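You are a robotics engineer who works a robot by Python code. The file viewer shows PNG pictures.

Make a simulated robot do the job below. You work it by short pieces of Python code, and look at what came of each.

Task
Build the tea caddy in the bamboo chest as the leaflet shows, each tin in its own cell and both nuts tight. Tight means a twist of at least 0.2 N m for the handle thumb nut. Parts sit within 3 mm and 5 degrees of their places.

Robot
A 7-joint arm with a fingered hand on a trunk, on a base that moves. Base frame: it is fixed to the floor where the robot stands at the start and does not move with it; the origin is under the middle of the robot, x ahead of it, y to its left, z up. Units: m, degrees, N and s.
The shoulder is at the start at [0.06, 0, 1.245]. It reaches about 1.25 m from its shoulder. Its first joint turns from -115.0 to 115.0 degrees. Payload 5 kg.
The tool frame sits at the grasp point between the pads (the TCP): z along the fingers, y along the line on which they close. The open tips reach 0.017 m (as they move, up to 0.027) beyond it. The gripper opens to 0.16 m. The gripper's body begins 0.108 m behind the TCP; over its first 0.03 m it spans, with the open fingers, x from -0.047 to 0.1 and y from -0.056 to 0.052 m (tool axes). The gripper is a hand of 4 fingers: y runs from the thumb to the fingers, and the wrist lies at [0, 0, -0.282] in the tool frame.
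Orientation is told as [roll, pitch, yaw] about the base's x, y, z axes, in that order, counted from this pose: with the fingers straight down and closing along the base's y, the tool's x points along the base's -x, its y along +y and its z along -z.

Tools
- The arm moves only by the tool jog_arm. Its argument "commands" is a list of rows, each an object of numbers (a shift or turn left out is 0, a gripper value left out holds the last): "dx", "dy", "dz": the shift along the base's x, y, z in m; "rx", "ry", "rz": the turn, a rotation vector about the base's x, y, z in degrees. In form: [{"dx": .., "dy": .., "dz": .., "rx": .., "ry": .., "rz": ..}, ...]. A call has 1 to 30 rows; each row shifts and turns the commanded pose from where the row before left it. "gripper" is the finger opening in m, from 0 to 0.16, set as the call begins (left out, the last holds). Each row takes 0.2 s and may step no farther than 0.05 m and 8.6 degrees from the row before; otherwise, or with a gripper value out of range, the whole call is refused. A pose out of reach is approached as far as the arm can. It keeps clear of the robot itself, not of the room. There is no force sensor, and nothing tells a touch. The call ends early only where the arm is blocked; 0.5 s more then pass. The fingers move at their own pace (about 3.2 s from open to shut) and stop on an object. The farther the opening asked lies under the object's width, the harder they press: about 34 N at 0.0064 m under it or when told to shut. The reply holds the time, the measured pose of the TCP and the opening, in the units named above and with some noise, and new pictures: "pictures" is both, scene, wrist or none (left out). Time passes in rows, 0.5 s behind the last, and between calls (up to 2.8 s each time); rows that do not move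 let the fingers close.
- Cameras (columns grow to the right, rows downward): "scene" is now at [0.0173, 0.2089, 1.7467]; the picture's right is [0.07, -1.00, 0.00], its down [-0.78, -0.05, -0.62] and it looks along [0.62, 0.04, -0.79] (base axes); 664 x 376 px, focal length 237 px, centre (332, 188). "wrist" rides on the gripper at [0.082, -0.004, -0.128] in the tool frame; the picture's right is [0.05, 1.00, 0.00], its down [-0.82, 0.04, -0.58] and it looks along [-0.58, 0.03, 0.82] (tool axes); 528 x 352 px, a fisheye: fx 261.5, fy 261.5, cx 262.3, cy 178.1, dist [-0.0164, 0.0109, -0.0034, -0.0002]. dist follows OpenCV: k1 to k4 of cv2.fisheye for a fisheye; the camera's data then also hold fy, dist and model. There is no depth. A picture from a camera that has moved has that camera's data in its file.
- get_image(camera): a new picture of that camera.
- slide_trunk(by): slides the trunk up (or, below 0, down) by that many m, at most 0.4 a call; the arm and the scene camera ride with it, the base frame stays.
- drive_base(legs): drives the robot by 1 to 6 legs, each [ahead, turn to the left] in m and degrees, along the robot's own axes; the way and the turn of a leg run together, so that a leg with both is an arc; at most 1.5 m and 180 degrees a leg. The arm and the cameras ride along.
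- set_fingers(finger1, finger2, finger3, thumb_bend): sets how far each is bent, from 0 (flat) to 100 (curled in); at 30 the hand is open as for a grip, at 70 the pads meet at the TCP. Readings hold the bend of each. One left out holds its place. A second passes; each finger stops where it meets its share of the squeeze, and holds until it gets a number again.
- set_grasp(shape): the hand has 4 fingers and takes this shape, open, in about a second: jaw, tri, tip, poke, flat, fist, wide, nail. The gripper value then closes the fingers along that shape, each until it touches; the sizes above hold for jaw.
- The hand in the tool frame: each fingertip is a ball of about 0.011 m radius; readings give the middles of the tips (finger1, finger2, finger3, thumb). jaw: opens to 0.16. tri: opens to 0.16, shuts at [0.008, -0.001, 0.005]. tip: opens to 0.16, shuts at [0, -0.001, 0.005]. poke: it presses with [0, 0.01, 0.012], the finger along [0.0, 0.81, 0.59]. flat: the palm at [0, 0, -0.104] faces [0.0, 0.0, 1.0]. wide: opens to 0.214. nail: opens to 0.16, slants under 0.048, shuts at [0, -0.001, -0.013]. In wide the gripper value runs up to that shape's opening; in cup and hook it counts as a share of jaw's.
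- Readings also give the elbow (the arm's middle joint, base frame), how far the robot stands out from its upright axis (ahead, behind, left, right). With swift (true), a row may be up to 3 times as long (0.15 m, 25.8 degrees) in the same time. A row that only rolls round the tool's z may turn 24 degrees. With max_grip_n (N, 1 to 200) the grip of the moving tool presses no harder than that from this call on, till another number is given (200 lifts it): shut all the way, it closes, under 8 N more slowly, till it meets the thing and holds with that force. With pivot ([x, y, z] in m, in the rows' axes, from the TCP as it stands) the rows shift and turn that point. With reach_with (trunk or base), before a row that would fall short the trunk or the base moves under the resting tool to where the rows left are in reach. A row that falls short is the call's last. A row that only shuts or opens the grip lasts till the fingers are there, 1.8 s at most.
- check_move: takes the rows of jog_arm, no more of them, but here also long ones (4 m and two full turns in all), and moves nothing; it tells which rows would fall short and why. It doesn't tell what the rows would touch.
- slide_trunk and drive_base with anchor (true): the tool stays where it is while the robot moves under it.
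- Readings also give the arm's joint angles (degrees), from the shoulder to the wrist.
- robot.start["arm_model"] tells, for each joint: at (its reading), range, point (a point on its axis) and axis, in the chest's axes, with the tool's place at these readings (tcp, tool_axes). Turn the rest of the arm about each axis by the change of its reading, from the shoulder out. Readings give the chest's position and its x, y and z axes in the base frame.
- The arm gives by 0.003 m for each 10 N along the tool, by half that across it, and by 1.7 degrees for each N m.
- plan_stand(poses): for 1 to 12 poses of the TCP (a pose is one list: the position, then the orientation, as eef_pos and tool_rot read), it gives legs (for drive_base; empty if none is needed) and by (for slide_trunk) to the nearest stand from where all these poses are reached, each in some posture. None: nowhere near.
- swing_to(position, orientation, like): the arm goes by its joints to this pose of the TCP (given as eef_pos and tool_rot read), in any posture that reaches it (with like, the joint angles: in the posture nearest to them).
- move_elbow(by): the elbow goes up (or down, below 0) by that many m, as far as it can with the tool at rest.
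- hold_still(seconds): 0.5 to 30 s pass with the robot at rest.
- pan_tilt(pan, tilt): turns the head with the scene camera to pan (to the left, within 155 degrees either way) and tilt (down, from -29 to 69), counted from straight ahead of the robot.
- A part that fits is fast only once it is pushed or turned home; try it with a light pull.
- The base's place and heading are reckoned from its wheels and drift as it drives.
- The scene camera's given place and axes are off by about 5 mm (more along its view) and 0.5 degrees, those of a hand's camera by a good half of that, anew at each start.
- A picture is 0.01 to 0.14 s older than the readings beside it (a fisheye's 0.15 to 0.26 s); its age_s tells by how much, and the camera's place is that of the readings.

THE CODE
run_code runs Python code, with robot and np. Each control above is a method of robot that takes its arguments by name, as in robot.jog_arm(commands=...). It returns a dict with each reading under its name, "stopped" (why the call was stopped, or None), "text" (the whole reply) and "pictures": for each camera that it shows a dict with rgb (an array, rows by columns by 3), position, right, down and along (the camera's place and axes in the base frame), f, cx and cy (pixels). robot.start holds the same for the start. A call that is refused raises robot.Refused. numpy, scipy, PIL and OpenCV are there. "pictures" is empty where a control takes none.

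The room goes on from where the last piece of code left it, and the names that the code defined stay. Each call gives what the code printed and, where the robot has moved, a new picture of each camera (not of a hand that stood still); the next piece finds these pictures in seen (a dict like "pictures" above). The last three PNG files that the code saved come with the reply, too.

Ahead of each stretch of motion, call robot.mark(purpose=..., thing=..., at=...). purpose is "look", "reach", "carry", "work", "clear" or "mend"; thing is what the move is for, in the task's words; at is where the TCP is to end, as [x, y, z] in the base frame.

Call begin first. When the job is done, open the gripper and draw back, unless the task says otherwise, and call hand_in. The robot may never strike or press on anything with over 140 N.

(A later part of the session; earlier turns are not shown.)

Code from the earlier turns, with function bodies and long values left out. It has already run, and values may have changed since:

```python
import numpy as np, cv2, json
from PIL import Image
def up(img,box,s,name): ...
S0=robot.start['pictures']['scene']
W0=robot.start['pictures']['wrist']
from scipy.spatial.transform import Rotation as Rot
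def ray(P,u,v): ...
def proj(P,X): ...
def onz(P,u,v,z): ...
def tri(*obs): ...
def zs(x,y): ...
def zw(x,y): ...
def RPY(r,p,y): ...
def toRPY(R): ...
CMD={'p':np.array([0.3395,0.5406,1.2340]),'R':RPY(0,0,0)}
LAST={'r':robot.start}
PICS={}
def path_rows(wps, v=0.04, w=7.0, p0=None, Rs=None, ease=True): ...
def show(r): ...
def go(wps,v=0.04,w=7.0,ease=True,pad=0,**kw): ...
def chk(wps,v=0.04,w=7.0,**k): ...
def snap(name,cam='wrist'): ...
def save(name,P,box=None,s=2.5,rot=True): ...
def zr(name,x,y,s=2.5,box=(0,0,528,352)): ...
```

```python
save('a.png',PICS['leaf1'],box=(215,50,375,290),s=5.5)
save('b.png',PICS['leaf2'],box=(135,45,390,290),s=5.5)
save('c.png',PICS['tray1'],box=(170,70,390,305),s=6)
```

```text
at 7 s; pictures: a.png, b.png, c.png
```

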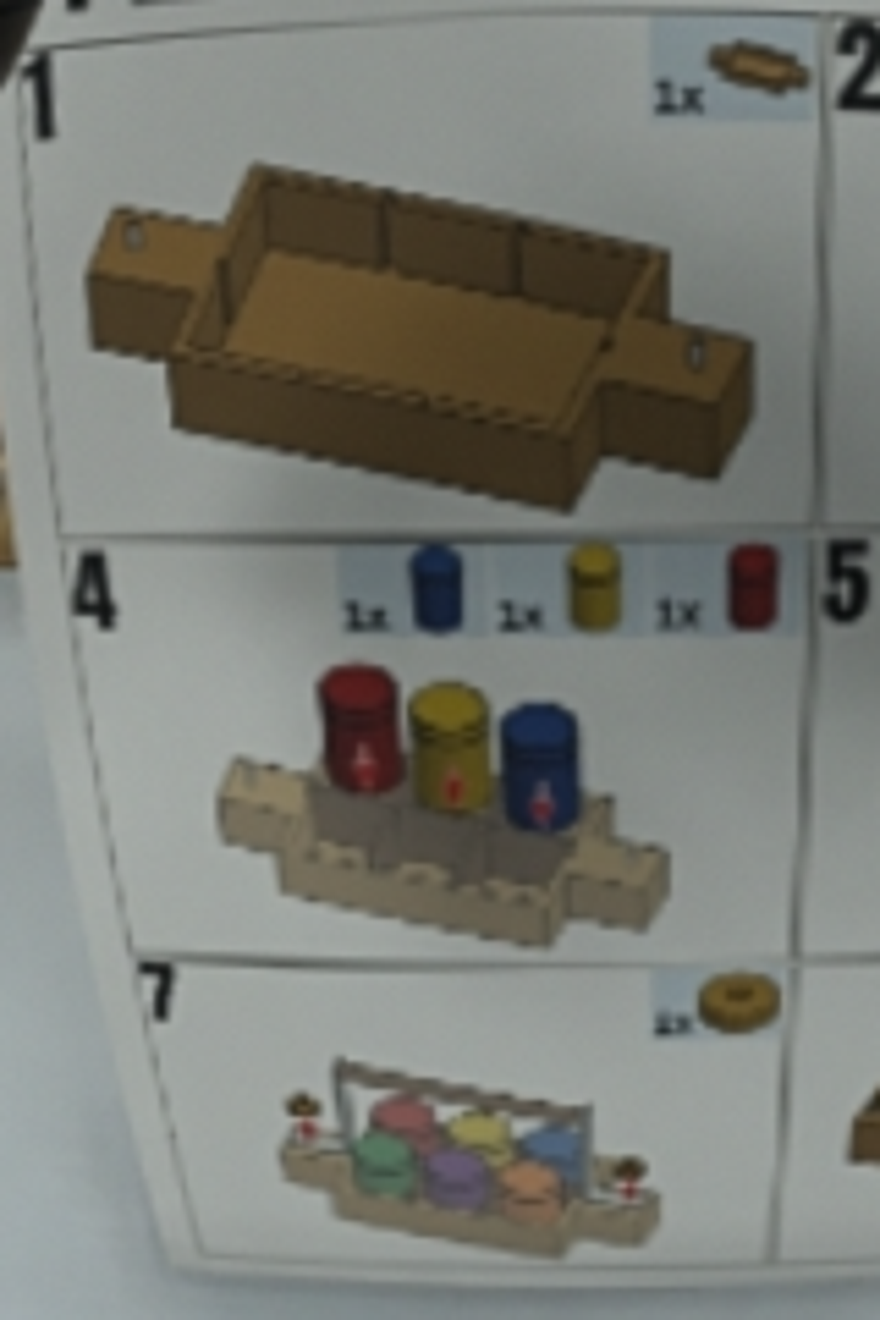

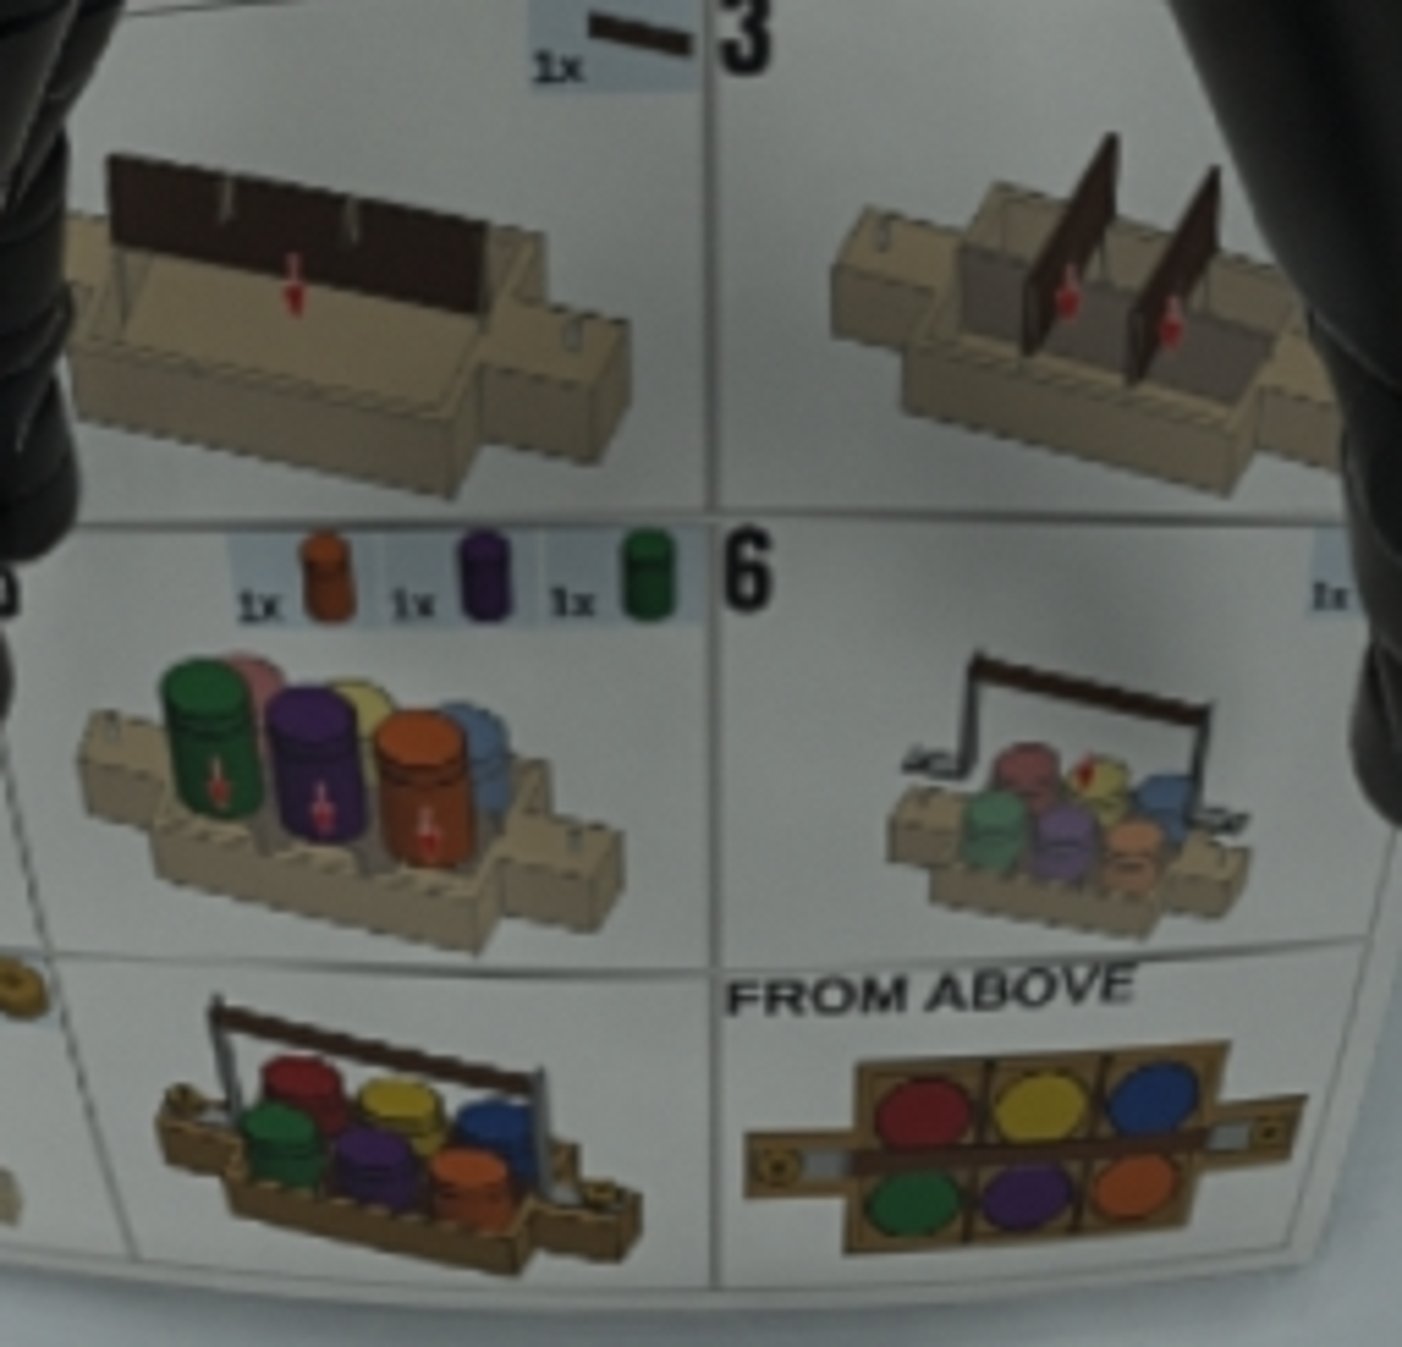

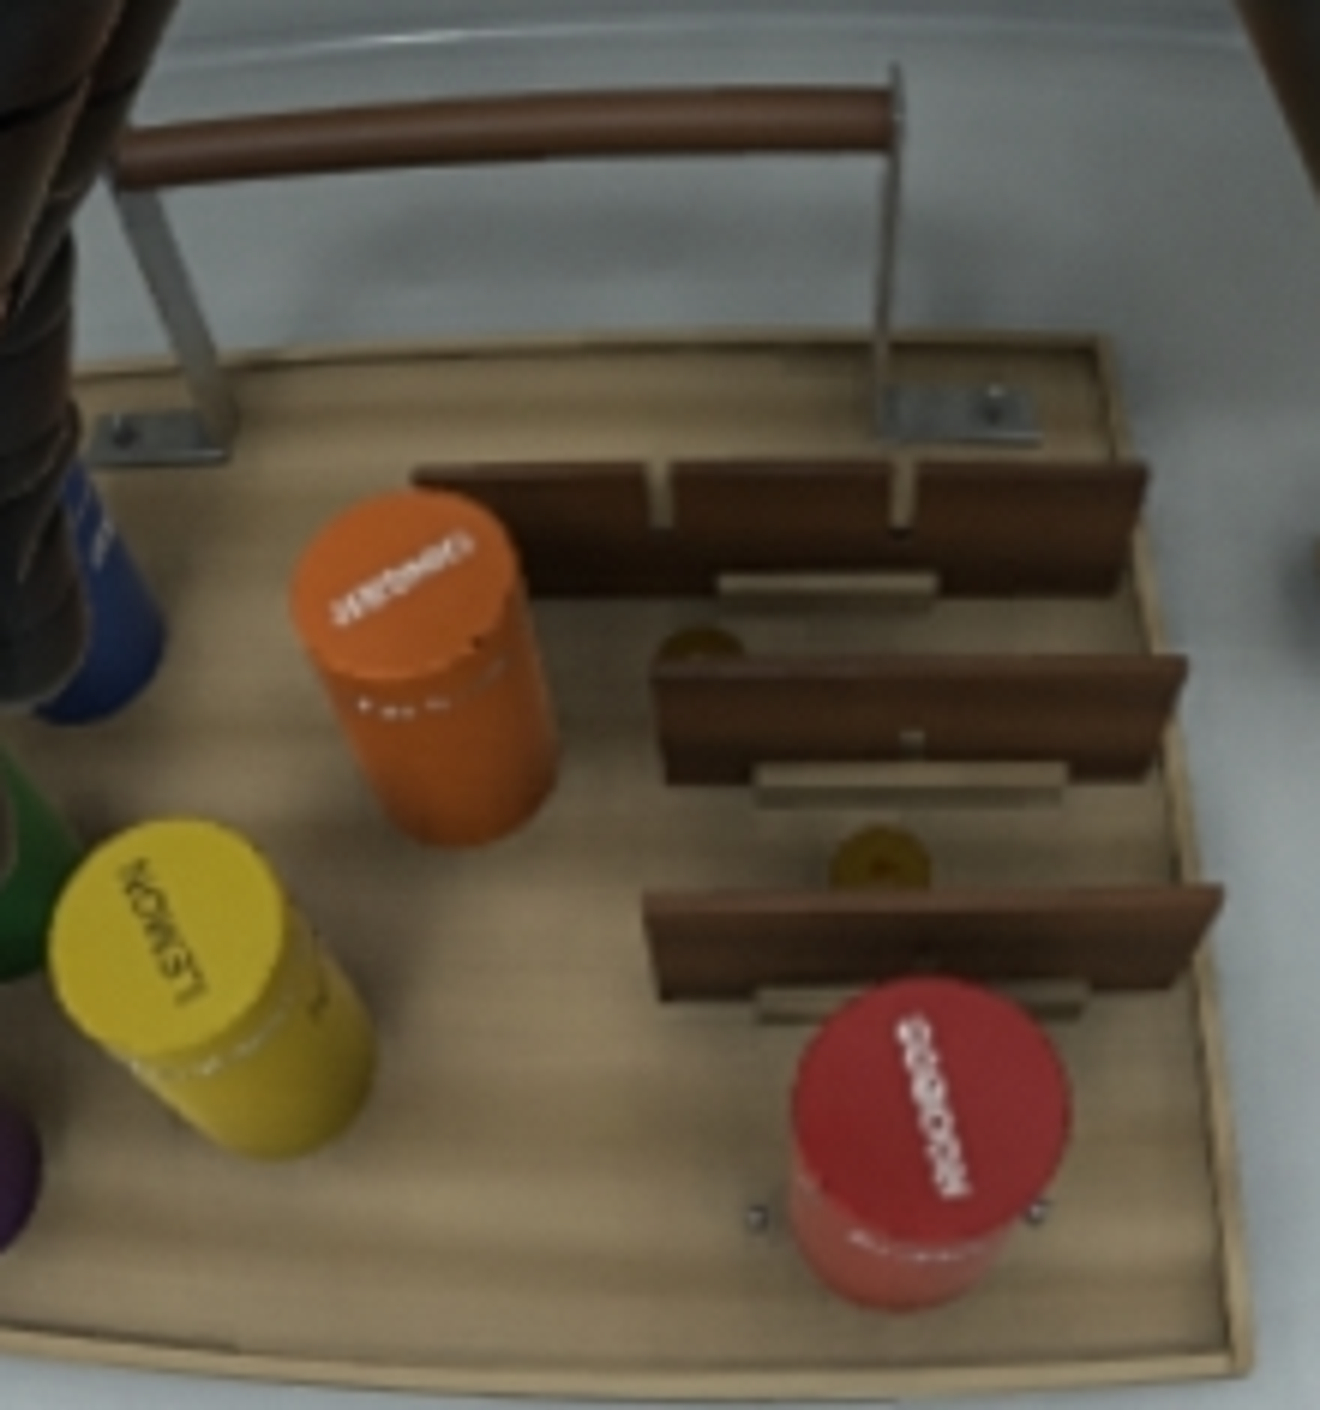

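```python
for i in range(4):
    P=robot.get_image(camera='wrist')['pictures']['wrist']; print(P['position'],P['along'],P['right'],P['age_s'],np.abs(P['rgb'].astype(float)-PICS['leaf2']['rgb']).mean())
def snapn(name,cam='wrist',n=8):
    Ps=[robot.get_image(camera=cam)['pictures'][cam] for _ in range(n)]
    P=dict(Ps[-1]); P['rgb']=np.mean([p['rgb'].astype(np.float32) for p in Ps],0)
    for k in ('position','right','down','along'): P[k]=np.mean([p[k] for p in Ps],0)
    P['reading']=LAST['r']; P['cmd']=(CMD['p'].copy(),CMD['R'].copy())
    PICS[name]=P; return P
S1=snapn('S1','scene',12); print(S1['position'],S1['along'])
snapn('leaf2')
save('a.png',S1,box=(240,135,420,240),s=8,rot=False)
save('b.png',S1,box=(450,130,620,260),s=8,rot=False)
save('c.png',PICS['chest1'],box=(180,150,350,260),s=8)
```

```text
[ 0.3452 -0.3062  1.2301] [ 0.6588  0.0371 -0.7513] [-0.0557  0.9984  0.0003] 0.24 13.13508307506887
[ 0.3452 -0.3062  1.2301] [ 0.6588  0.0371 -0.7513] [-0.0557  0.9984  0.0003] 0.24 2.068483126721763
[ 0.3452 -0.3062  1.2301] [ 0.6588  0.0371 -0.7513] [-0.0557  0.9984  0.0003] 0.24 10.758494031221304
[ 0.3452 -0.3062  1.2301] [ 0.6588  0.0371 -0.7513] [-0.0557  0.9984  0.0003] 0.24 2.637308812557392
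[0.0171 0.2085 1.7468] [ 0.6163  0.0414 -0.7864]
at 7 s; pictures: a.png, b.png, c.png
```

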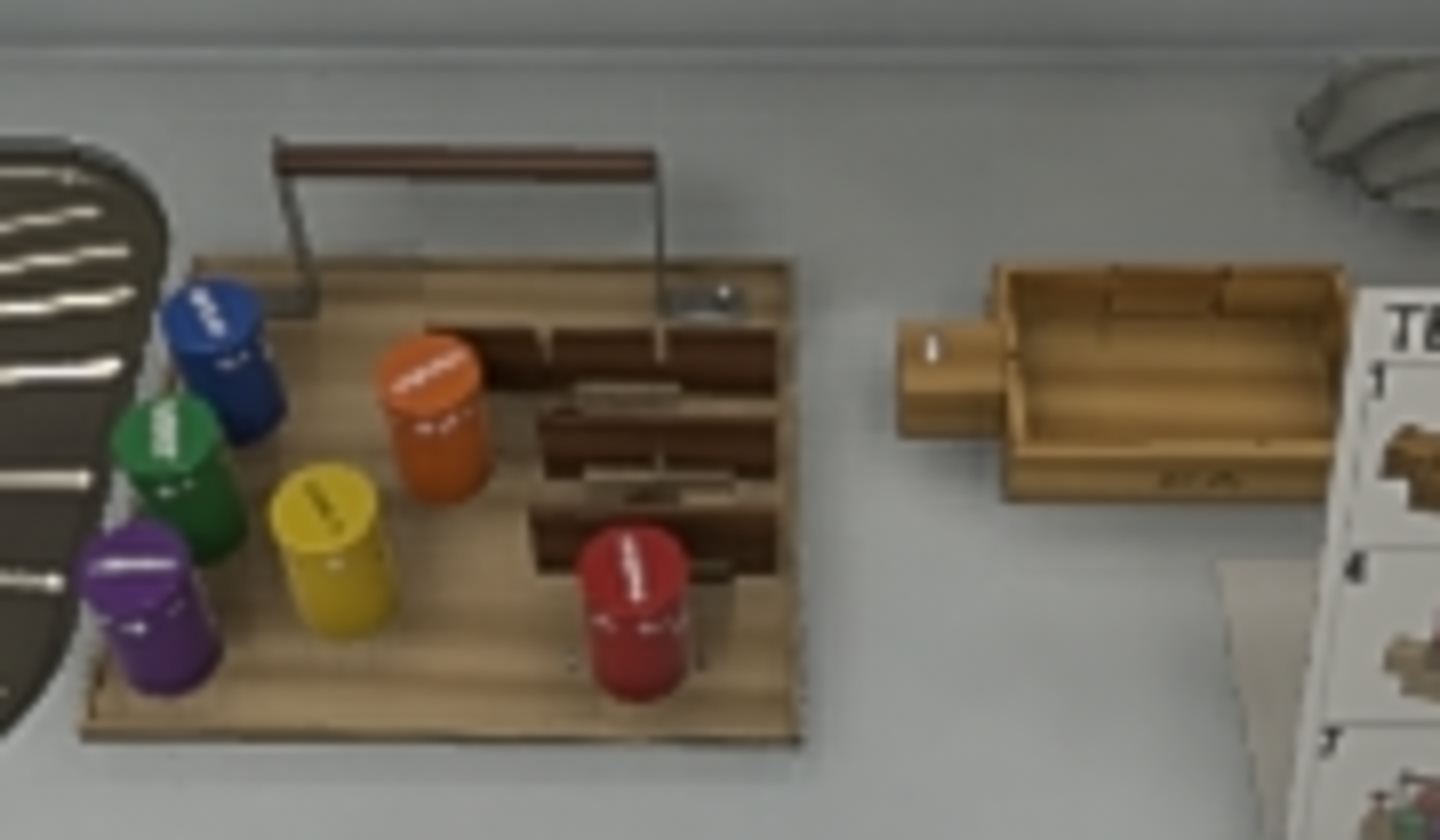

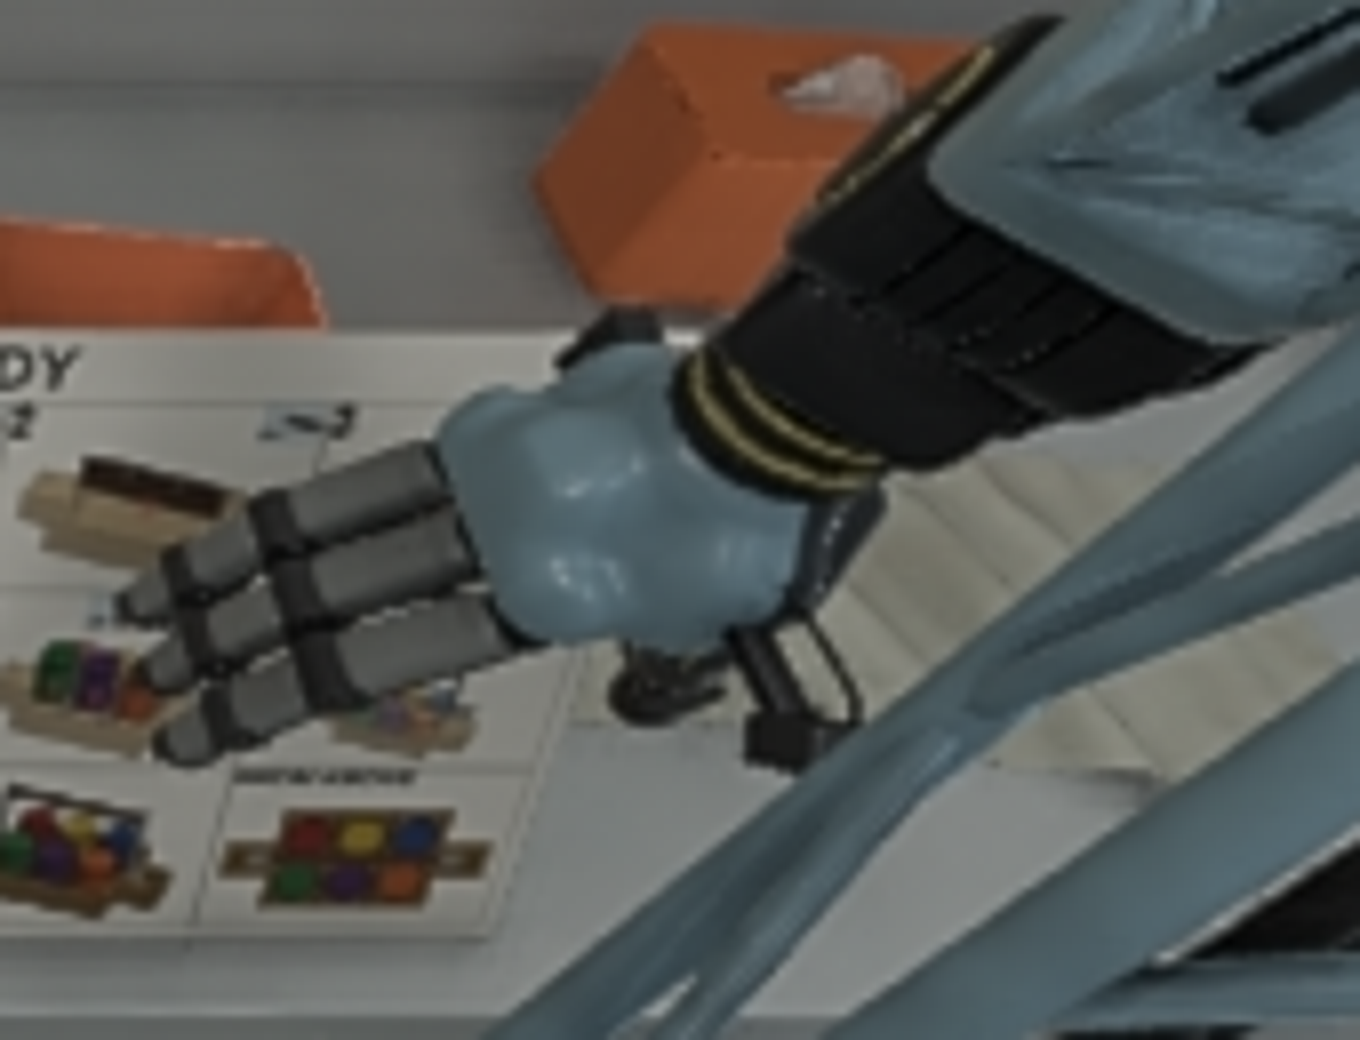

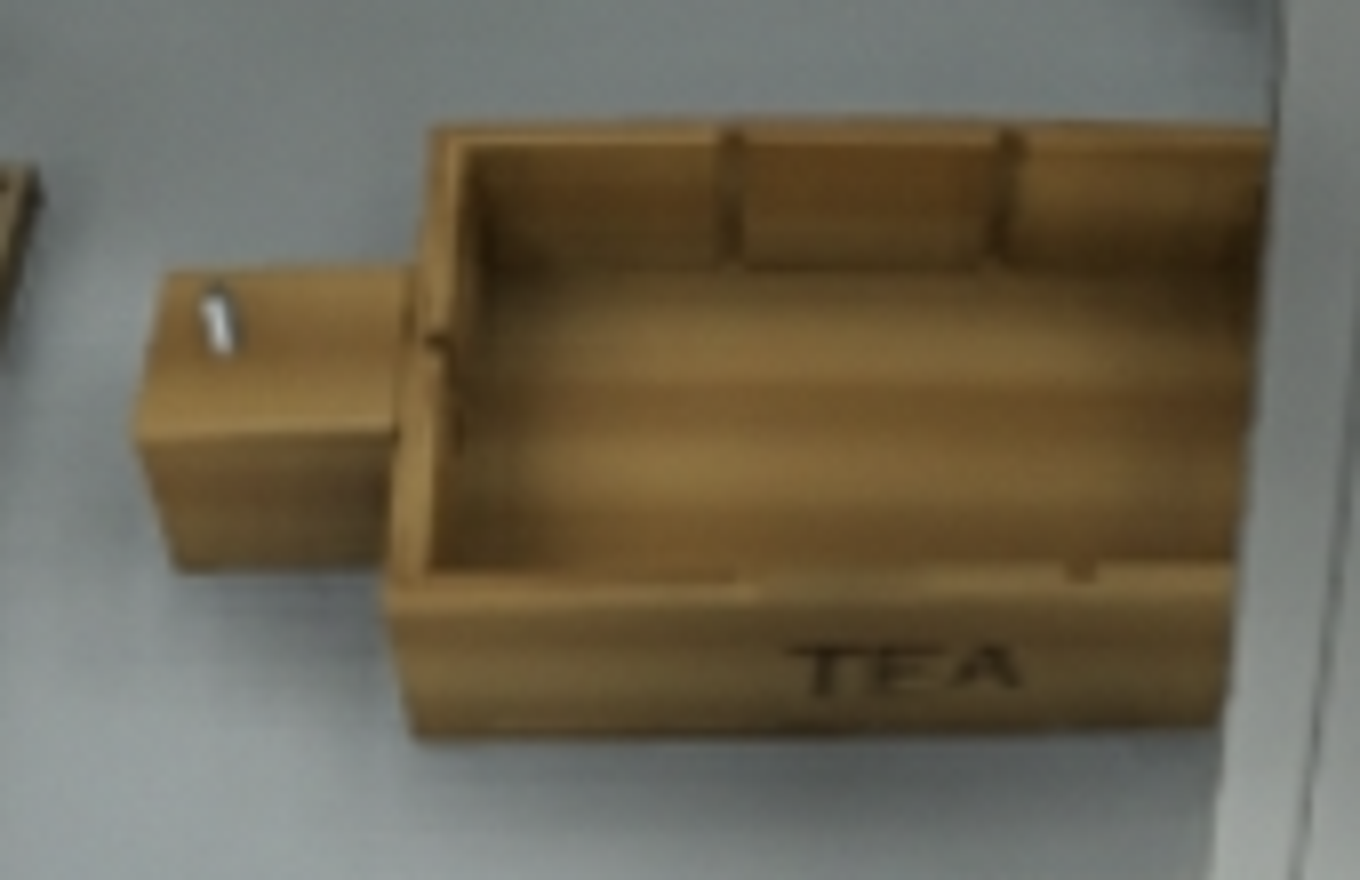

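```python
def savec(name,P,box,s,rot=True,gain=1.0,gamma=1.0,grid=None,pts=None,lines=None,Pc=None):
    im=np.asarray(P['rgb']).astype(np.float32)
    x0,y0,x1,y1=box
    c=np.clip(im[y0:y1,x0:x1]*gain/255,0,1)**gamma*255
    c=cv2.resize(c,(int((x1-x0)*s),int((y1-y0)*s)),interpolation=cv2.INTER_CUBIC)
    c=np.ascontiguousarray(np.clip(c,0,255).astype(np.uint8))
    if rot: c=np.ascontiguousarray(c[::-1,::-1])
    def tp(uv):
        uv=np.atleast_2d(uv)
        if rot: return np.stack([(x1-uv[:,0])*s,(y1-uv[:,1])*s],1)-.5
        return np.stack([(uv[:,0]-x0)*s,(uv[:,1]-y0)*s],1)-.5
    Q=Pc if Pc is not None else P
    if lines:
        for L in lines:
            col=(0,255,0)
            if isinstance(L,tuple): L,col=L
            L=np.array(L,float); X=np.concatenate([np.linspace(L[i],L[i+1],8) for i in range(len(L)-1)])
            cv2.polylines(c,[np.round(tp(proj(Q,X))*16).astype(np.int32)],False,col,1,cv2.LINE_AA,4)
    if pts is not None:
        for q in tp(proj(Q,pts)): cv2.drawMarker(c,(int(round(q[0])),int(round(q[1]))),(255,0,255),cv2.MARKER_CROSS,10,1)
    Image.fromarray(c).save(name)
savec('a.png',PICS['tray1'],(25,160,185,255),8,gain=1.3)
savec('b.png',PICS['chest1'],(330,70,528,255),6,gain=1.3)
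savec('c.png',PICS['W0'],(95,110,285,280),7,gain=1.3)
```

```text
at 7 s; pictures: a.png, b.png, c.png
```

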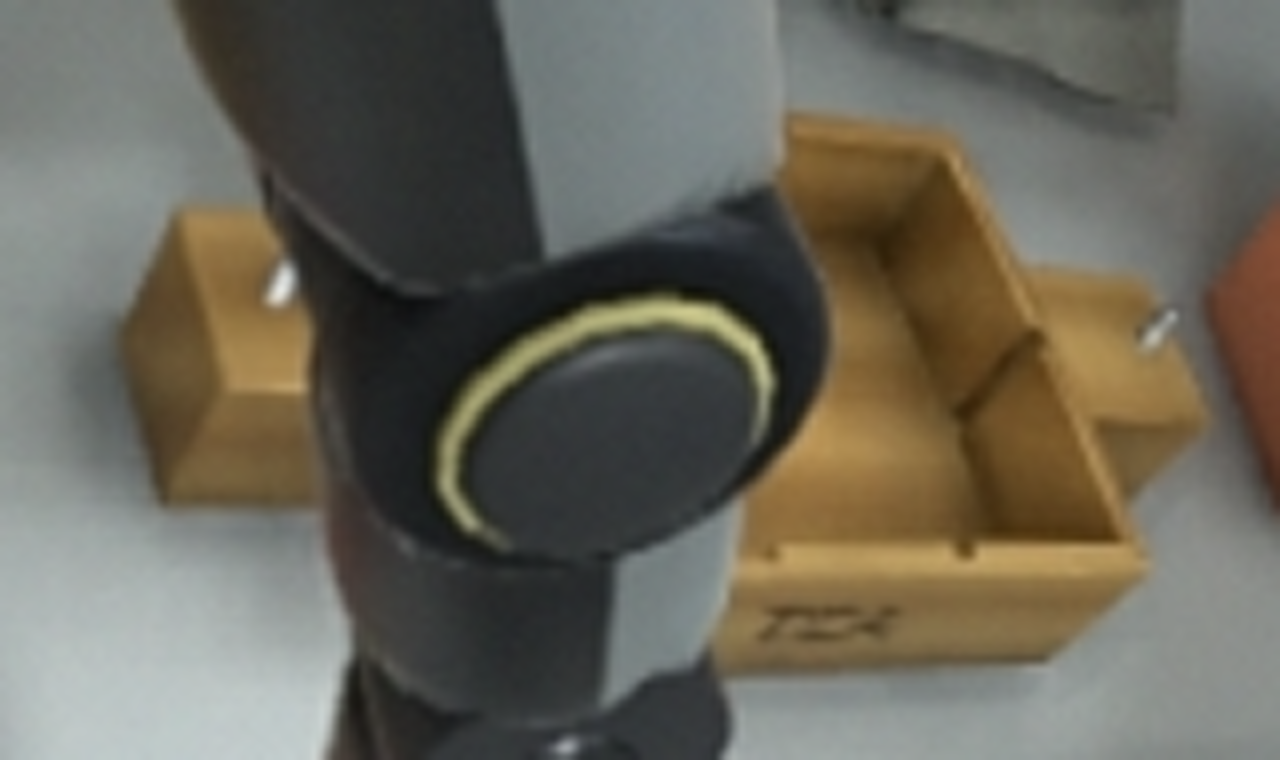

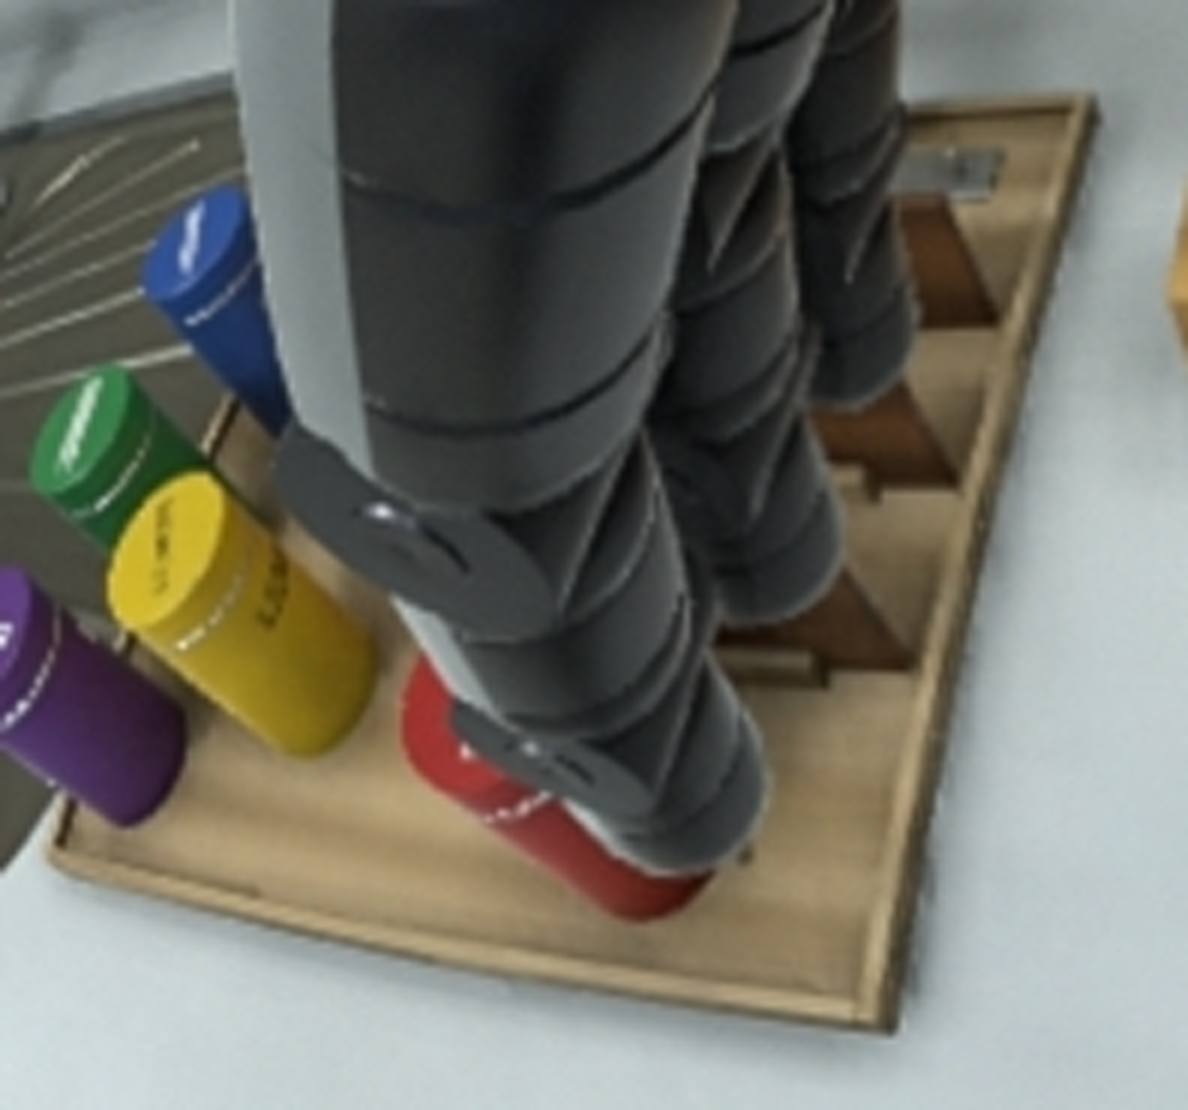

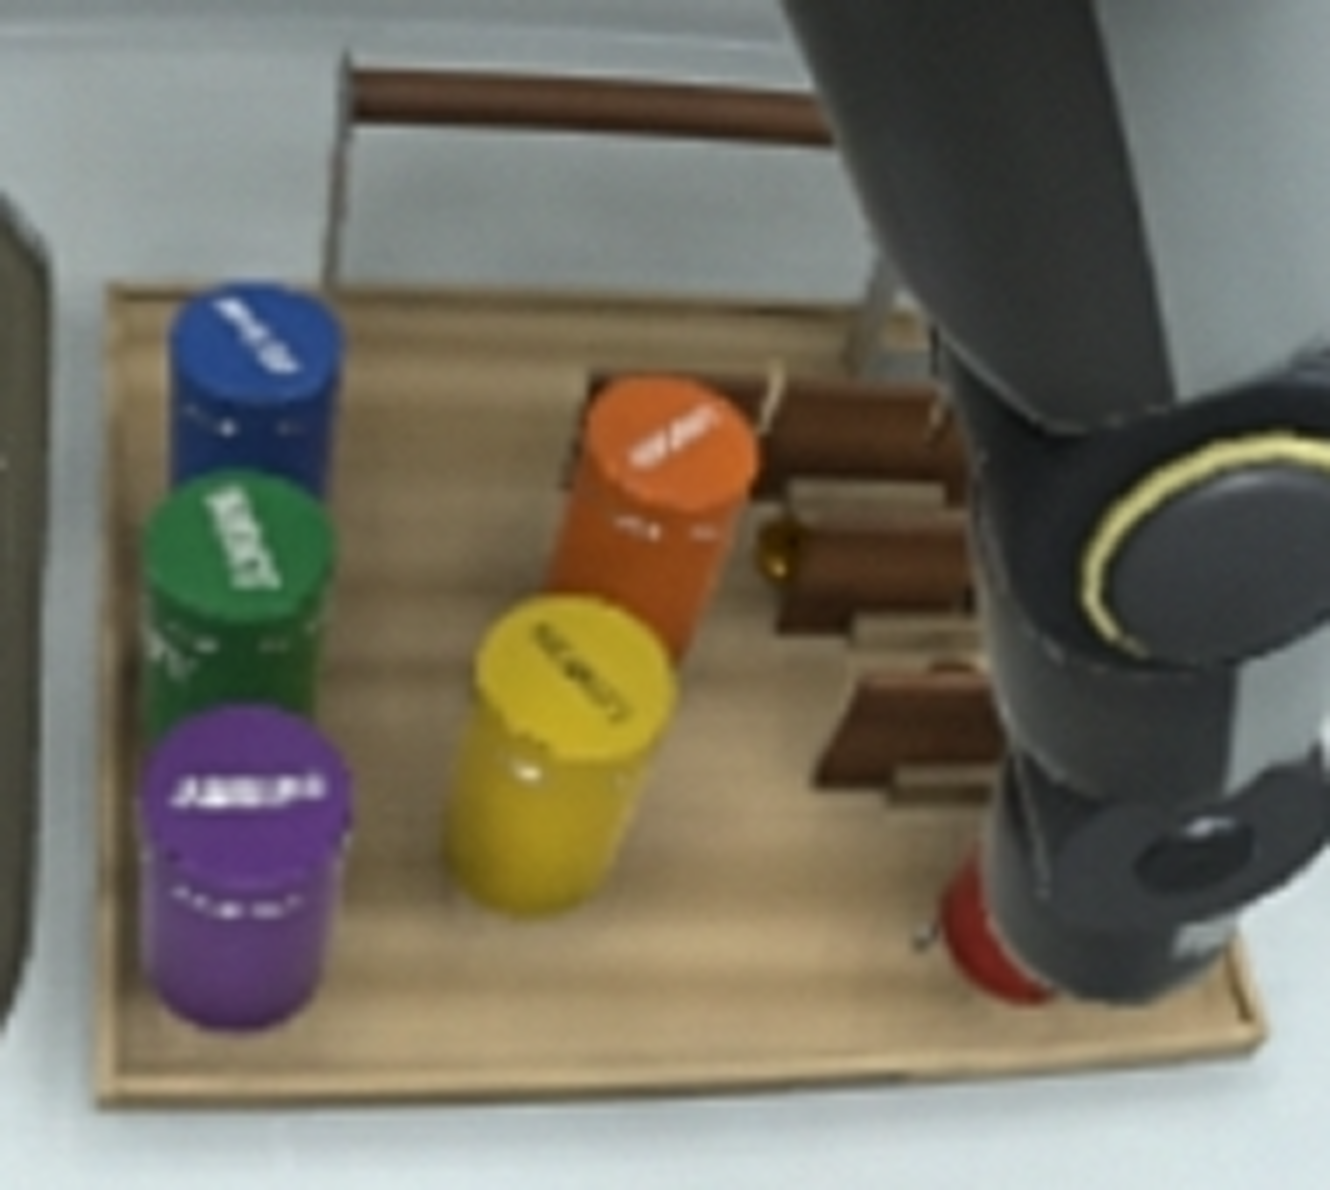

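```python
from scipy.optimize import least_squares
OBS=[]
def add(pic,box,s,rot,d,sig=0.6):
    x0,y0,x1,y1=box
    for k,(x,y) in d.items():
        u,v=(x1-x/s,y1-y/s) if rot else (x0+x/s,y0+y/s)
        OBS.append((pic,k,u,v,sig))
add('tray1',(170,70,390,305),6,True,dict(LD_TL=(412,470),LD_TR=(1147,465),LD_BR=(1118,596),LD_s1=(658,463),A_TL=(650,662),A_TR=(1187,658),A_BL=(667,783),A_BR=(1147,778),B_TL=(643,892),B_TR=(1222,887),B_BL=(660,1001),B_BR=(1177,989),barR=(893,120),barL=(117,160),trBR=(1110,335),trFR=(1252,1372),red=(932,1110),orange=(408,585),yellow=(167,937)))
add('tray1',(25,160,185,255),8,True,dict(LbTB=(181,210),LbTF=(222,390),LbBF=(163,503),LstudB=(275,300),cTBR=(955,133),fg2=(965,550)))
add('chest1',(180,150,350,260),8,True,dict(LbTB=(165,272),LbTF=(133,440),LbBF=(177,572),LstudB=(224,350),cTBL=(432,127),cTFL=(385,603),cBFL=(416,742),fg2=(1082,572)))
add('chest1',(330,70,528,255),6,True,dict(trBR=(1092,95),trFR=(885,1030),trFL=(45,860),LD_BR=(998,326),LD_TR=(945,197),A_BR=(957,487),B_BR=(912,670),blue=(193,243),green=(80,428),yellow=(163,548)))
add('W0',(95,110,285,280),7,True,dict(trBL=(108,287),trFL=(97,1100),trFR=(1268,1040),blue=(256,342),green=(240,545),purple=(246,795),yellow=(574,677),orange=(671,442),barL=(351,96),LD_TL=(588,373),LD_s1=(777,375),A_BL=(778,633),A_TL=(808,530),B_TL=(860,675),B_BL=(813,788)))
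add('W0',(0,90,110,250),7,False,dict(cTFL=(568,735),cTBR=(380,960),cBFL=(620,658)),sig=1.0)
add('S1',(240,135,420,240),8,False,dict(blue=(212,315),green=(168,432),purple=(135,565),yellow=(324,507),orange=(430,373),red=(634,565),barL=(282,161),barR=(657,166),trBL=(196,258),trBR=(795,262),trFR=(802,735),trFL=(80,732),LD_TL=(425,327),LD_TR=(778,329),LD_BR=(777,395),A_TL=(536,418),A_TR=(778,420),A_BL=(546,477),A_BR=(777,480),B_TL=(527,512),B_TR=(778,515),B_BL=(537,574),B_BR=(777,576),LbTB=(898,321),LbTF=(900,393),LbBF=(900,436),cTBL=(995,264),cTFL=(1005,455),cBFL=(1005,501),cTBR=(1345,266),LstudB=(933,358)))
def corr(P,d):
    M=np.stack([P['right'],P['down'],P['along']],1).astype(float)
    U,_,Vt=np.linalg.svd(M);M=U@Vt
    Q=dict(P);Q['position']=np.array(P['position'])+M@d[:3]
    M2=M@Rot.from_rotvec(d[3:]).as_matrix()
    Q['right'],Q['down'],Q['along']=M2.T
    return Q
def BA(OBS):
    names=sorted({o[1] for o in OBS}); pics=sorted({o[0] for o in OBS})
    names=[n for n in names if sum(o[1]==n for o in OBS)>1]
    X0=np.array([tri(*[(PICS[o[0]],o[2],o[3]) for o in OBS if o[1]==n])[0] for n in names])
    def cams(x):
        return {p:corr(PICS[p],(x[0:6] if PICS[p].get('model')=='fisheye' else x[6:12])+x[12+6*i:18+6*i]) for i,p in enumerate(pics)}
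    n0=12+6*len(pics)
    def f(x):
        C=cams(x);X=x[n0:].reshape(-1,3);r=[]
        for p,k,u,v,s in OBS:
            if k in names: r+=list((proj(C[p],X[names.index(k)])-[u,v])/s)
        r+=list(x[0:3]/0.003)+list(x[3:6]/np.radians(.3))+list(x[6:9]/0.006)+list(x[9:12]/np.radians(.5))
        for i in range(len(pics)): r+=list(x[12+6*i:15+6*i]/0.0006)+list(x[15+6*i:18+6*i]/np.radians(.12))
        return np.array(r)
    s=least_squares(f,np.r_[np.zeros(n0),X0.ravel()],loss='soft_l1',x_scale=1e-3)
    x=s.x;C=cams(x);X=dict(zip(names,x[n0:].reshape(-1,3)))
    print('wrist',x[:3]*1000,np.degrees(x[3:6]),'scene',x[6:9]*1000,np.degrees(x[9:12]))
    for n in names: print(n,X[n],[(o[0],np.round(proj(C[o[0]],X[n])-o[2:4],1).tolist()) for o in OBS if o[1]==n])
    return x,C,X
xb,CAM,PT=BA(OBS)
```

```text
wrist [ 0.9293 -0.9202  1.8556] [ 0.0212 -0.5063  0.1674] scene [ 3.8868  1.6063 -5.7895] [-0.2905  0.3796 -0.033 ]
A_BL [0.625  0.3433 0.902 ] [('tray1', [0.0, 0.1]), ('W0', [-0.0, 0.0]), ('S1', [0.0, 0.3])]
A_BR [0.6307 0.2156 0.9037] [('tray1', [0.0, -0.2]), ('chest1', [-0.0, 0.3]), ('S1', [0.1, 0.2])]
A_TL [0.6323 0.3453 0.948 ] [('tray1', [-0.0, -0.4]), ('W0', [0.2, 0.7]), ('S1', [0.3, -0.1])]
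A_TR [0.6353 0.2162 0.9559] [('tray1', [0.0, -0.1]), ('S1', [0.1, -0.4])]
B_BL [0.5644 0.3407 0.9004] [('tray1', [-0.0, -0.0]), ('W0', [0.0, -0.1]), ('S1', [0.0, -0.2])]
B_BR [0.5699 0.212  0.9053] [('tray1', [0.1, -0.2]), ('chest1', [-0.0, 0.1]), ('S1', [0.2, -0.4])]
B_TL [0.5699 0.3414 0.9532] [('tray1', [0.0, -0.2]), ('W0', [0.1, 0.1]), ('S1', [0.3, -0.7])]
B_TR [0.5762 0.2124 0.9531] [('tray1', [0.1, -0.1]), ('S1', [0.3, -0.5])]
LD_BR [0.6903 0.2193 0.9039] [('tray1', [-0.0, 0.1]), ('chest1', [-0.0, -0.0]), ('S1', [-0.1, 0.2])]
LD_TL [0.6862 0.4127 0.9551] [('tray1', [0.1, 0.1]), ('W0', [-0.0, -0.2]), ('S1', [0.4, -0.1])]
LD_TR [0.6937 0.2211 0.958 ] [('tray1', [-0.0, -0.1]), ('chest1', [-0.1, 0.1]), ('S1', [-0.3, 0.2])]
LD_s1 [0.6878 0.3476 0.9579] [('tray1', [0.1, 0.3]), ('W0', [-0.1, -0.6])]
LbBF [0.6693 0.1491 0.8988] [('tray1', [-0.0, -0.3]), ('chest1', [-0.1, 0.4]), ('S1', [-0.2, 0.3])]
LbTB [0.7138 0.1524 0.9461] [('tray1', [-0.0, 0.3]), ('chest1', [0.1, -0.2]), ('S1', [0.2, 0.3])]
LbTF [0.6691 0.1503 0.9421] [('tray1', [0.1, -0.1]), ('chest1', [0.0, 0.0]), ('S1', [0.2, -0.4])]
LstudB [0.6916 0.1346 0.9451] [('tray1', [-0.1, 0.1]), ('chest1', [-0.0, -0.1]), ('S1', [-0.3, -0.2])]
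barL [0.741  0.4943 1.0211] [('tray1', [-0.1, 0.1]), ('W0', [-0.0, 0.0]), ('S1', [-0.2, 0.2])]
barR [0.7573 0.2905 1.0165] [('tray1', [0.0, 0.0]), ('S1', [0.0, 0.0])]
blue [0.6612 0.5222 0.9843] [('chest1', [-0.0, 0.2]), ('W0', [-0.1, -0.2]), ('S1', [-0.3, 0.0])]
cBFL [0.6265 0.0901 0.8997] [('chest1', [-0.0, 0.1]), ('W0', [-0.0, 0.3]), ('S1', [-0.0, 0.4])]
cTBL [0.7586 0.0987 0.95  ] [('chest1', [-0.0, 0.0]), ('S1', [-0.0, 0.1])]
cTBR [ 0.7793 -0.1047  0.9416] [('tray1', [-0.1, -0.1]), ('W0', [0.5, 0.4]), ('S1', [-0.0, -0.0])]
cTFL [0.6288 0.0919 0.9433] [('chest1', [0.1, -0.1]), ('W0', [0.3, 0.3]), ('S1', [0.7, -0.2])]
fg2 [ 0.6419 -0.0399  0.9443] [('tray1', [-0.0, 0.1]), ('chest1', [0.0, -0.1])]
green [0.5808 0.5259 0.9843] [('chest1', [-0.1, 0.1]), ('W0', [-0.1, 0.0]), ('S1', [-0.2, 0.2])]
orange [0.6304 0.3984 0.982 ] [('tray1', [0.1, 0.3]), ('W0', [-0.1, -0.3]), ('S1', [0.2, 0.2])]
purple [0.5036 0.5229 0.9795] [('W0', [-0.0, 0.1]), ('S1', [-0.0, 0.1])]
red [0.512  0.2815 0.9914] [('tray1', [-0.1, 0.0]), ('S1', [-0.3, 0.1])]
trBL [0.7745 0.575  0.9043] [('W0', [-0.0, -0.1]), ('S1', [-0.1, -0.2])]
trBR [0.792  0.2135 0.9081] [('tray1', [-0.0, 0.1]), ('chest1', [0.0, -0.2]), ('S1', [-0.1, -0.1])]
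trFL [0.454  0.5585 0.9016] [('chest1', [-0.1, -0.7]), ('W0', [-0.1, 0.4]), ('S1', [-0.3, -0.2])]
trFR [0.4728 0.1964 0.9042] [('tray1', [-0.3, -0.6]), ('chest1', [-0.1, 0.7]), ('W0', [0.4, 0.1]), ('S1', [-0.3, 0.3])]
yellow [0.5405 0.4365 0.9846] [('tray1', [1.0, 0.2]), ('chest1', [-0.6, -0.2]), ('W0', [-0.6, -0.1]), ('S1', [0.1, 0.1])]
at 7 s; pictures: none, as the robot has not moved
```

```python
wps=[((0.455,-0.05,1.13),RPY(0,-2,0)),((0.49,0.12,1.13),RPY(0,0,-20)),((0.60,0.26,1.10),RPY(0,0,-60)),((0.680,0.33,1.06),RPY(0,0,-87.5))]
chk(wps)
robot.mark(purpose='reach',thing='long divider',at=[0.689,0.33,0.95])
r=go(wps,v=0.045,w=8,gripper=0.034)
print(r['fingertips'],r['bend'])
snapn('ld1');snapn('S2','scene')
savec('a.png',PICS['ld1'],(0,0,528,352),2.8,rot=False,gain=1.2)
savec('b.png',PICS['S2'],(240,80,420,240),7,rot=False,gain=1.2)
```

```text
12 every row is in reach
fingertips at the last pose, as now bent (base frame): [[0.768, 0.364, 1.055], [0.769, 0.335, 1.055], [0.771, 0.305, 1.055], [0.587, 0.326, 1.057]]
t 11.2 pos [0.6792, 0.3315, 1.0619] rot [0.0, 0.1, -87.5] w 0.0335 | err mm [-0.8  1.5  1.9] | q [-20.0, 37.0, 11.1, 95.6, -8.7, 48.2, 32.3] | stopped None
[[0.03, 0.027, 0.0063], [0.0, 0.027, 0.0064], [-0.03, 0.0264, 0.006], [0.0003, -0.0304, 0.0037]] [62.0, 62.0, 62.0, 62.0]
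at 11 s; pictures: scene, wrist, a.png, b.png
```

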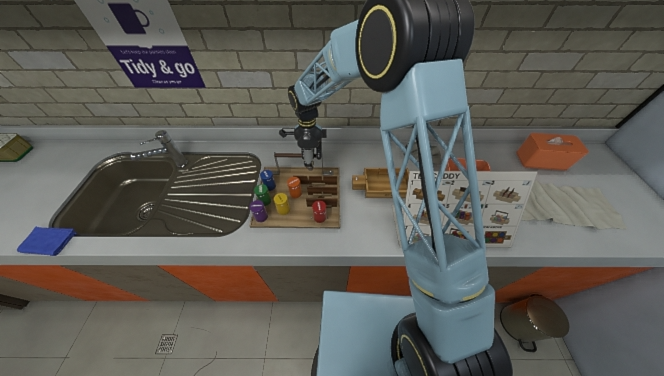

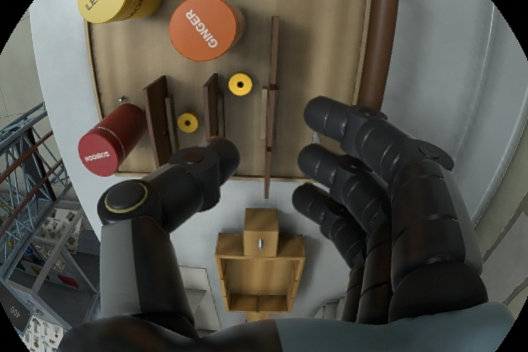

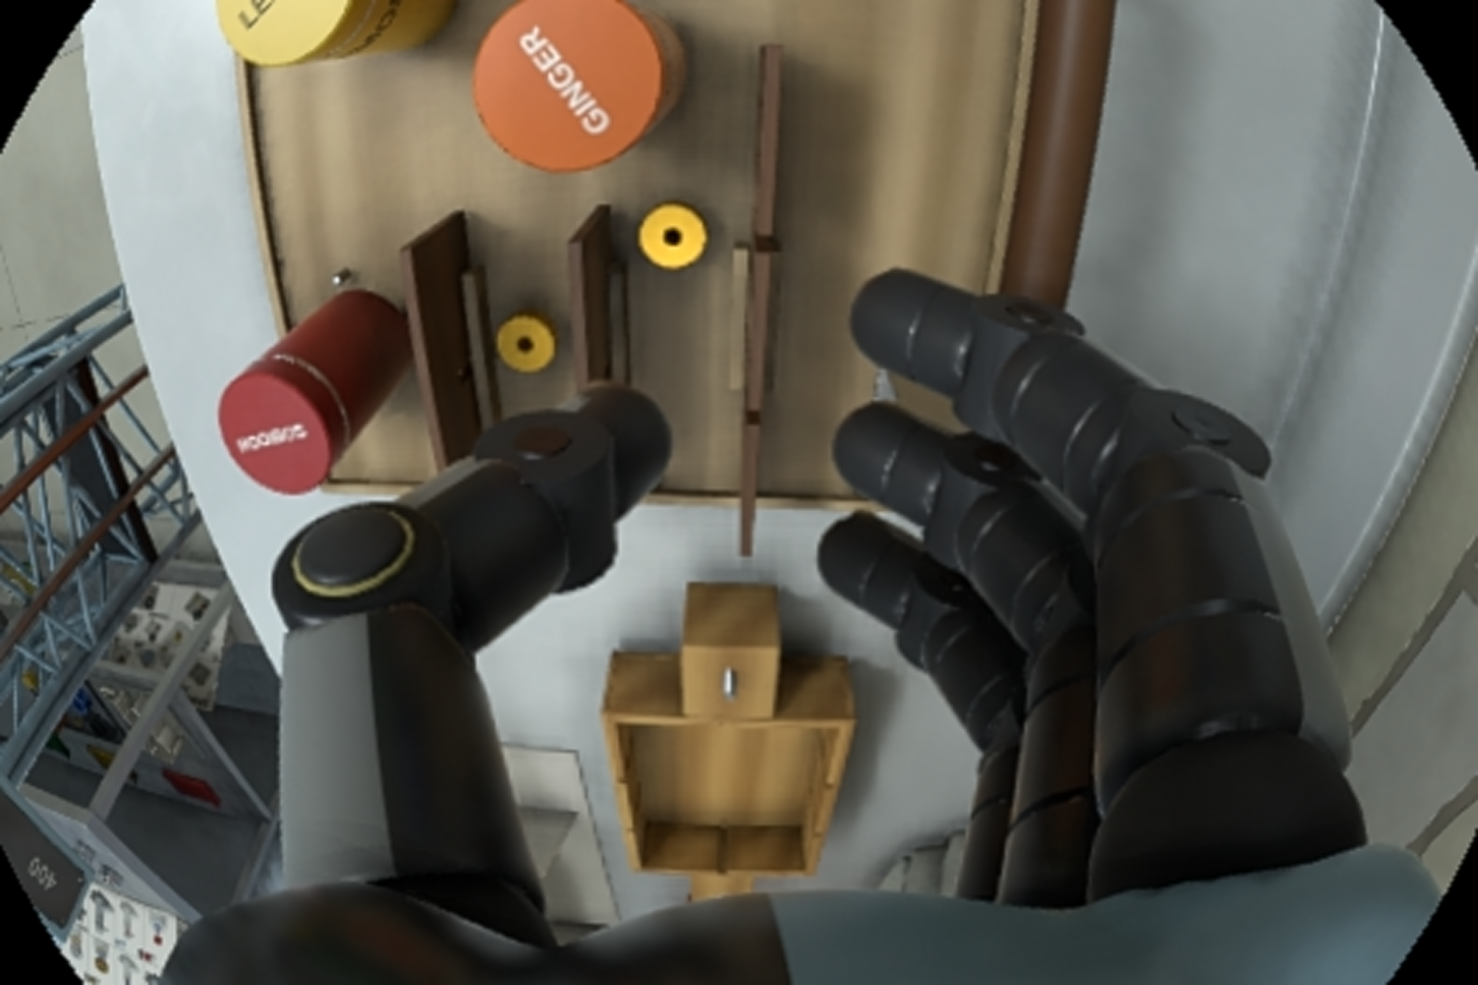

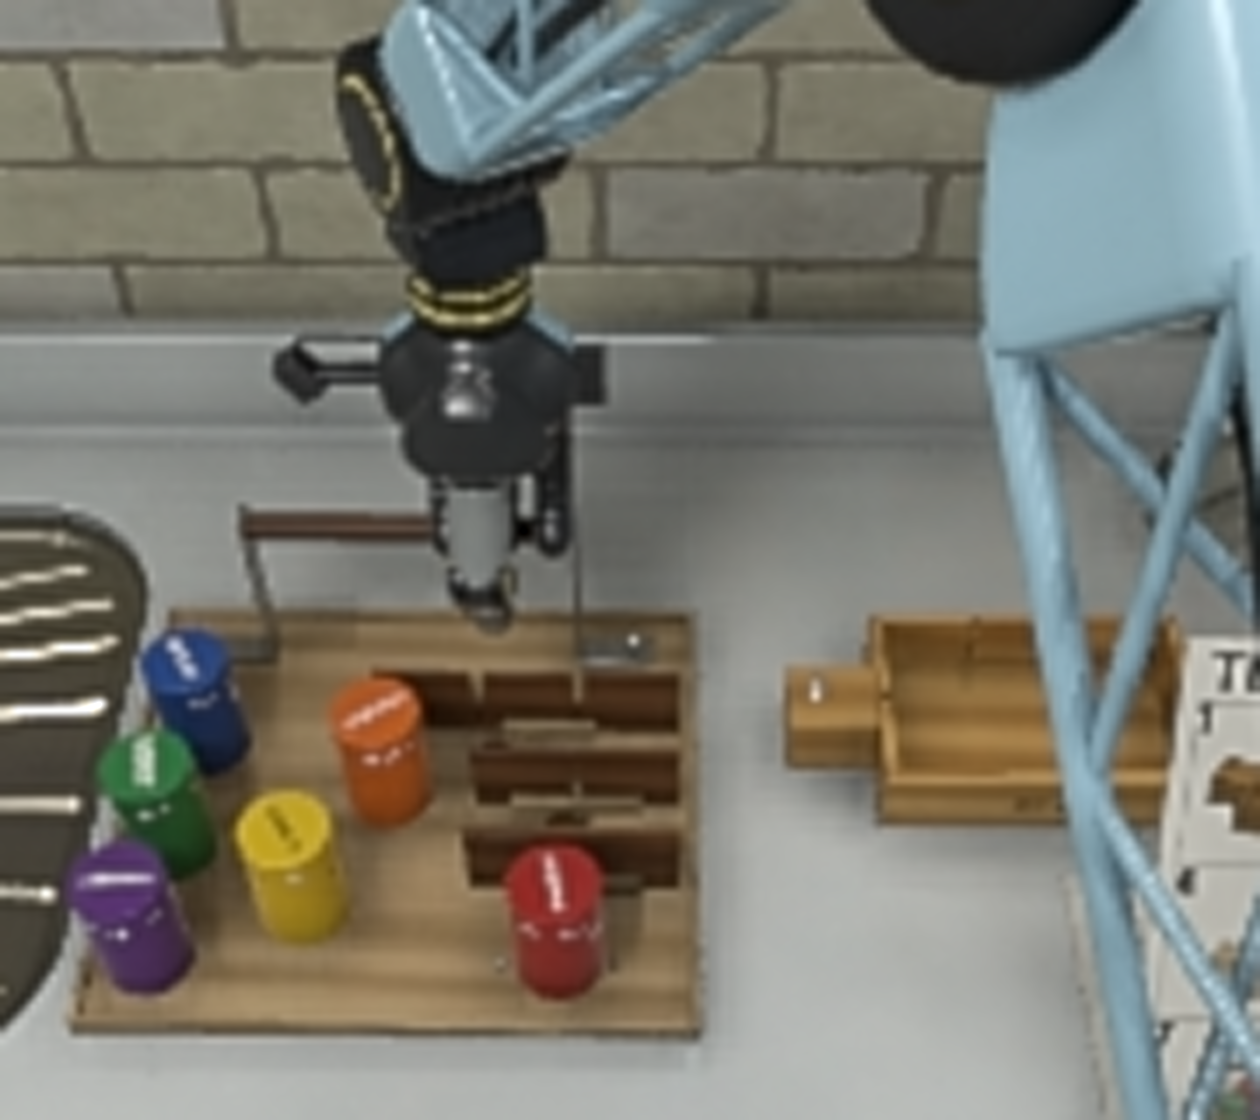

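```python
def camM(P): 
    M=np.stack([P['right'],P['down'],P['along']],1).astype(float);U,_,Vt=np.linalg.svd(M);return U@Vt
for P,r in [(PICS['W0'],robot.start),(PICS['leaf2'],PICS['leaf2']['reading']),(PICS['ld1'],PICS['ld1']['reading'])]:
    R=RPY(*r['tool_rot']);print(R.T@(P['position']-np.array(r['eef_pos'])),(R.T@camM(P)).T.ravel())
savec('a.png',PICS['ld1'],(130,0,310,210),6,rot=False,gain=1.3)
savec('b.png',PICS['ld1'],(200,195,325,330),9,rot=False,gain=1.3)
savec('c.png',PICS['ld1'],(170,80,400,260),6,rot=False,gain=1.6,gamma=0.7)
```

```text
[ 0.0831 -0.005  -0.1302] [ 0.0515  0.9987  0.0014 -0.8153  0.0429 -0.5775 -0.5768  0.0286  0.8164]
[ 0.0816 -0.0054 -0.1286] [ 0.0519  0.9987 -0.0006 -0.8153  0.042  -0.5776 -0.5768  0.0305  0.8163]
[ 0.0795 -0.0016 -0.1272] [ 0.0517  0.9987  0.002  -0.816   0.0434 -0.5765 -0.5758  0.0282  0.8171]
at 11 s; pictures: a.png, b.png, c.png
```

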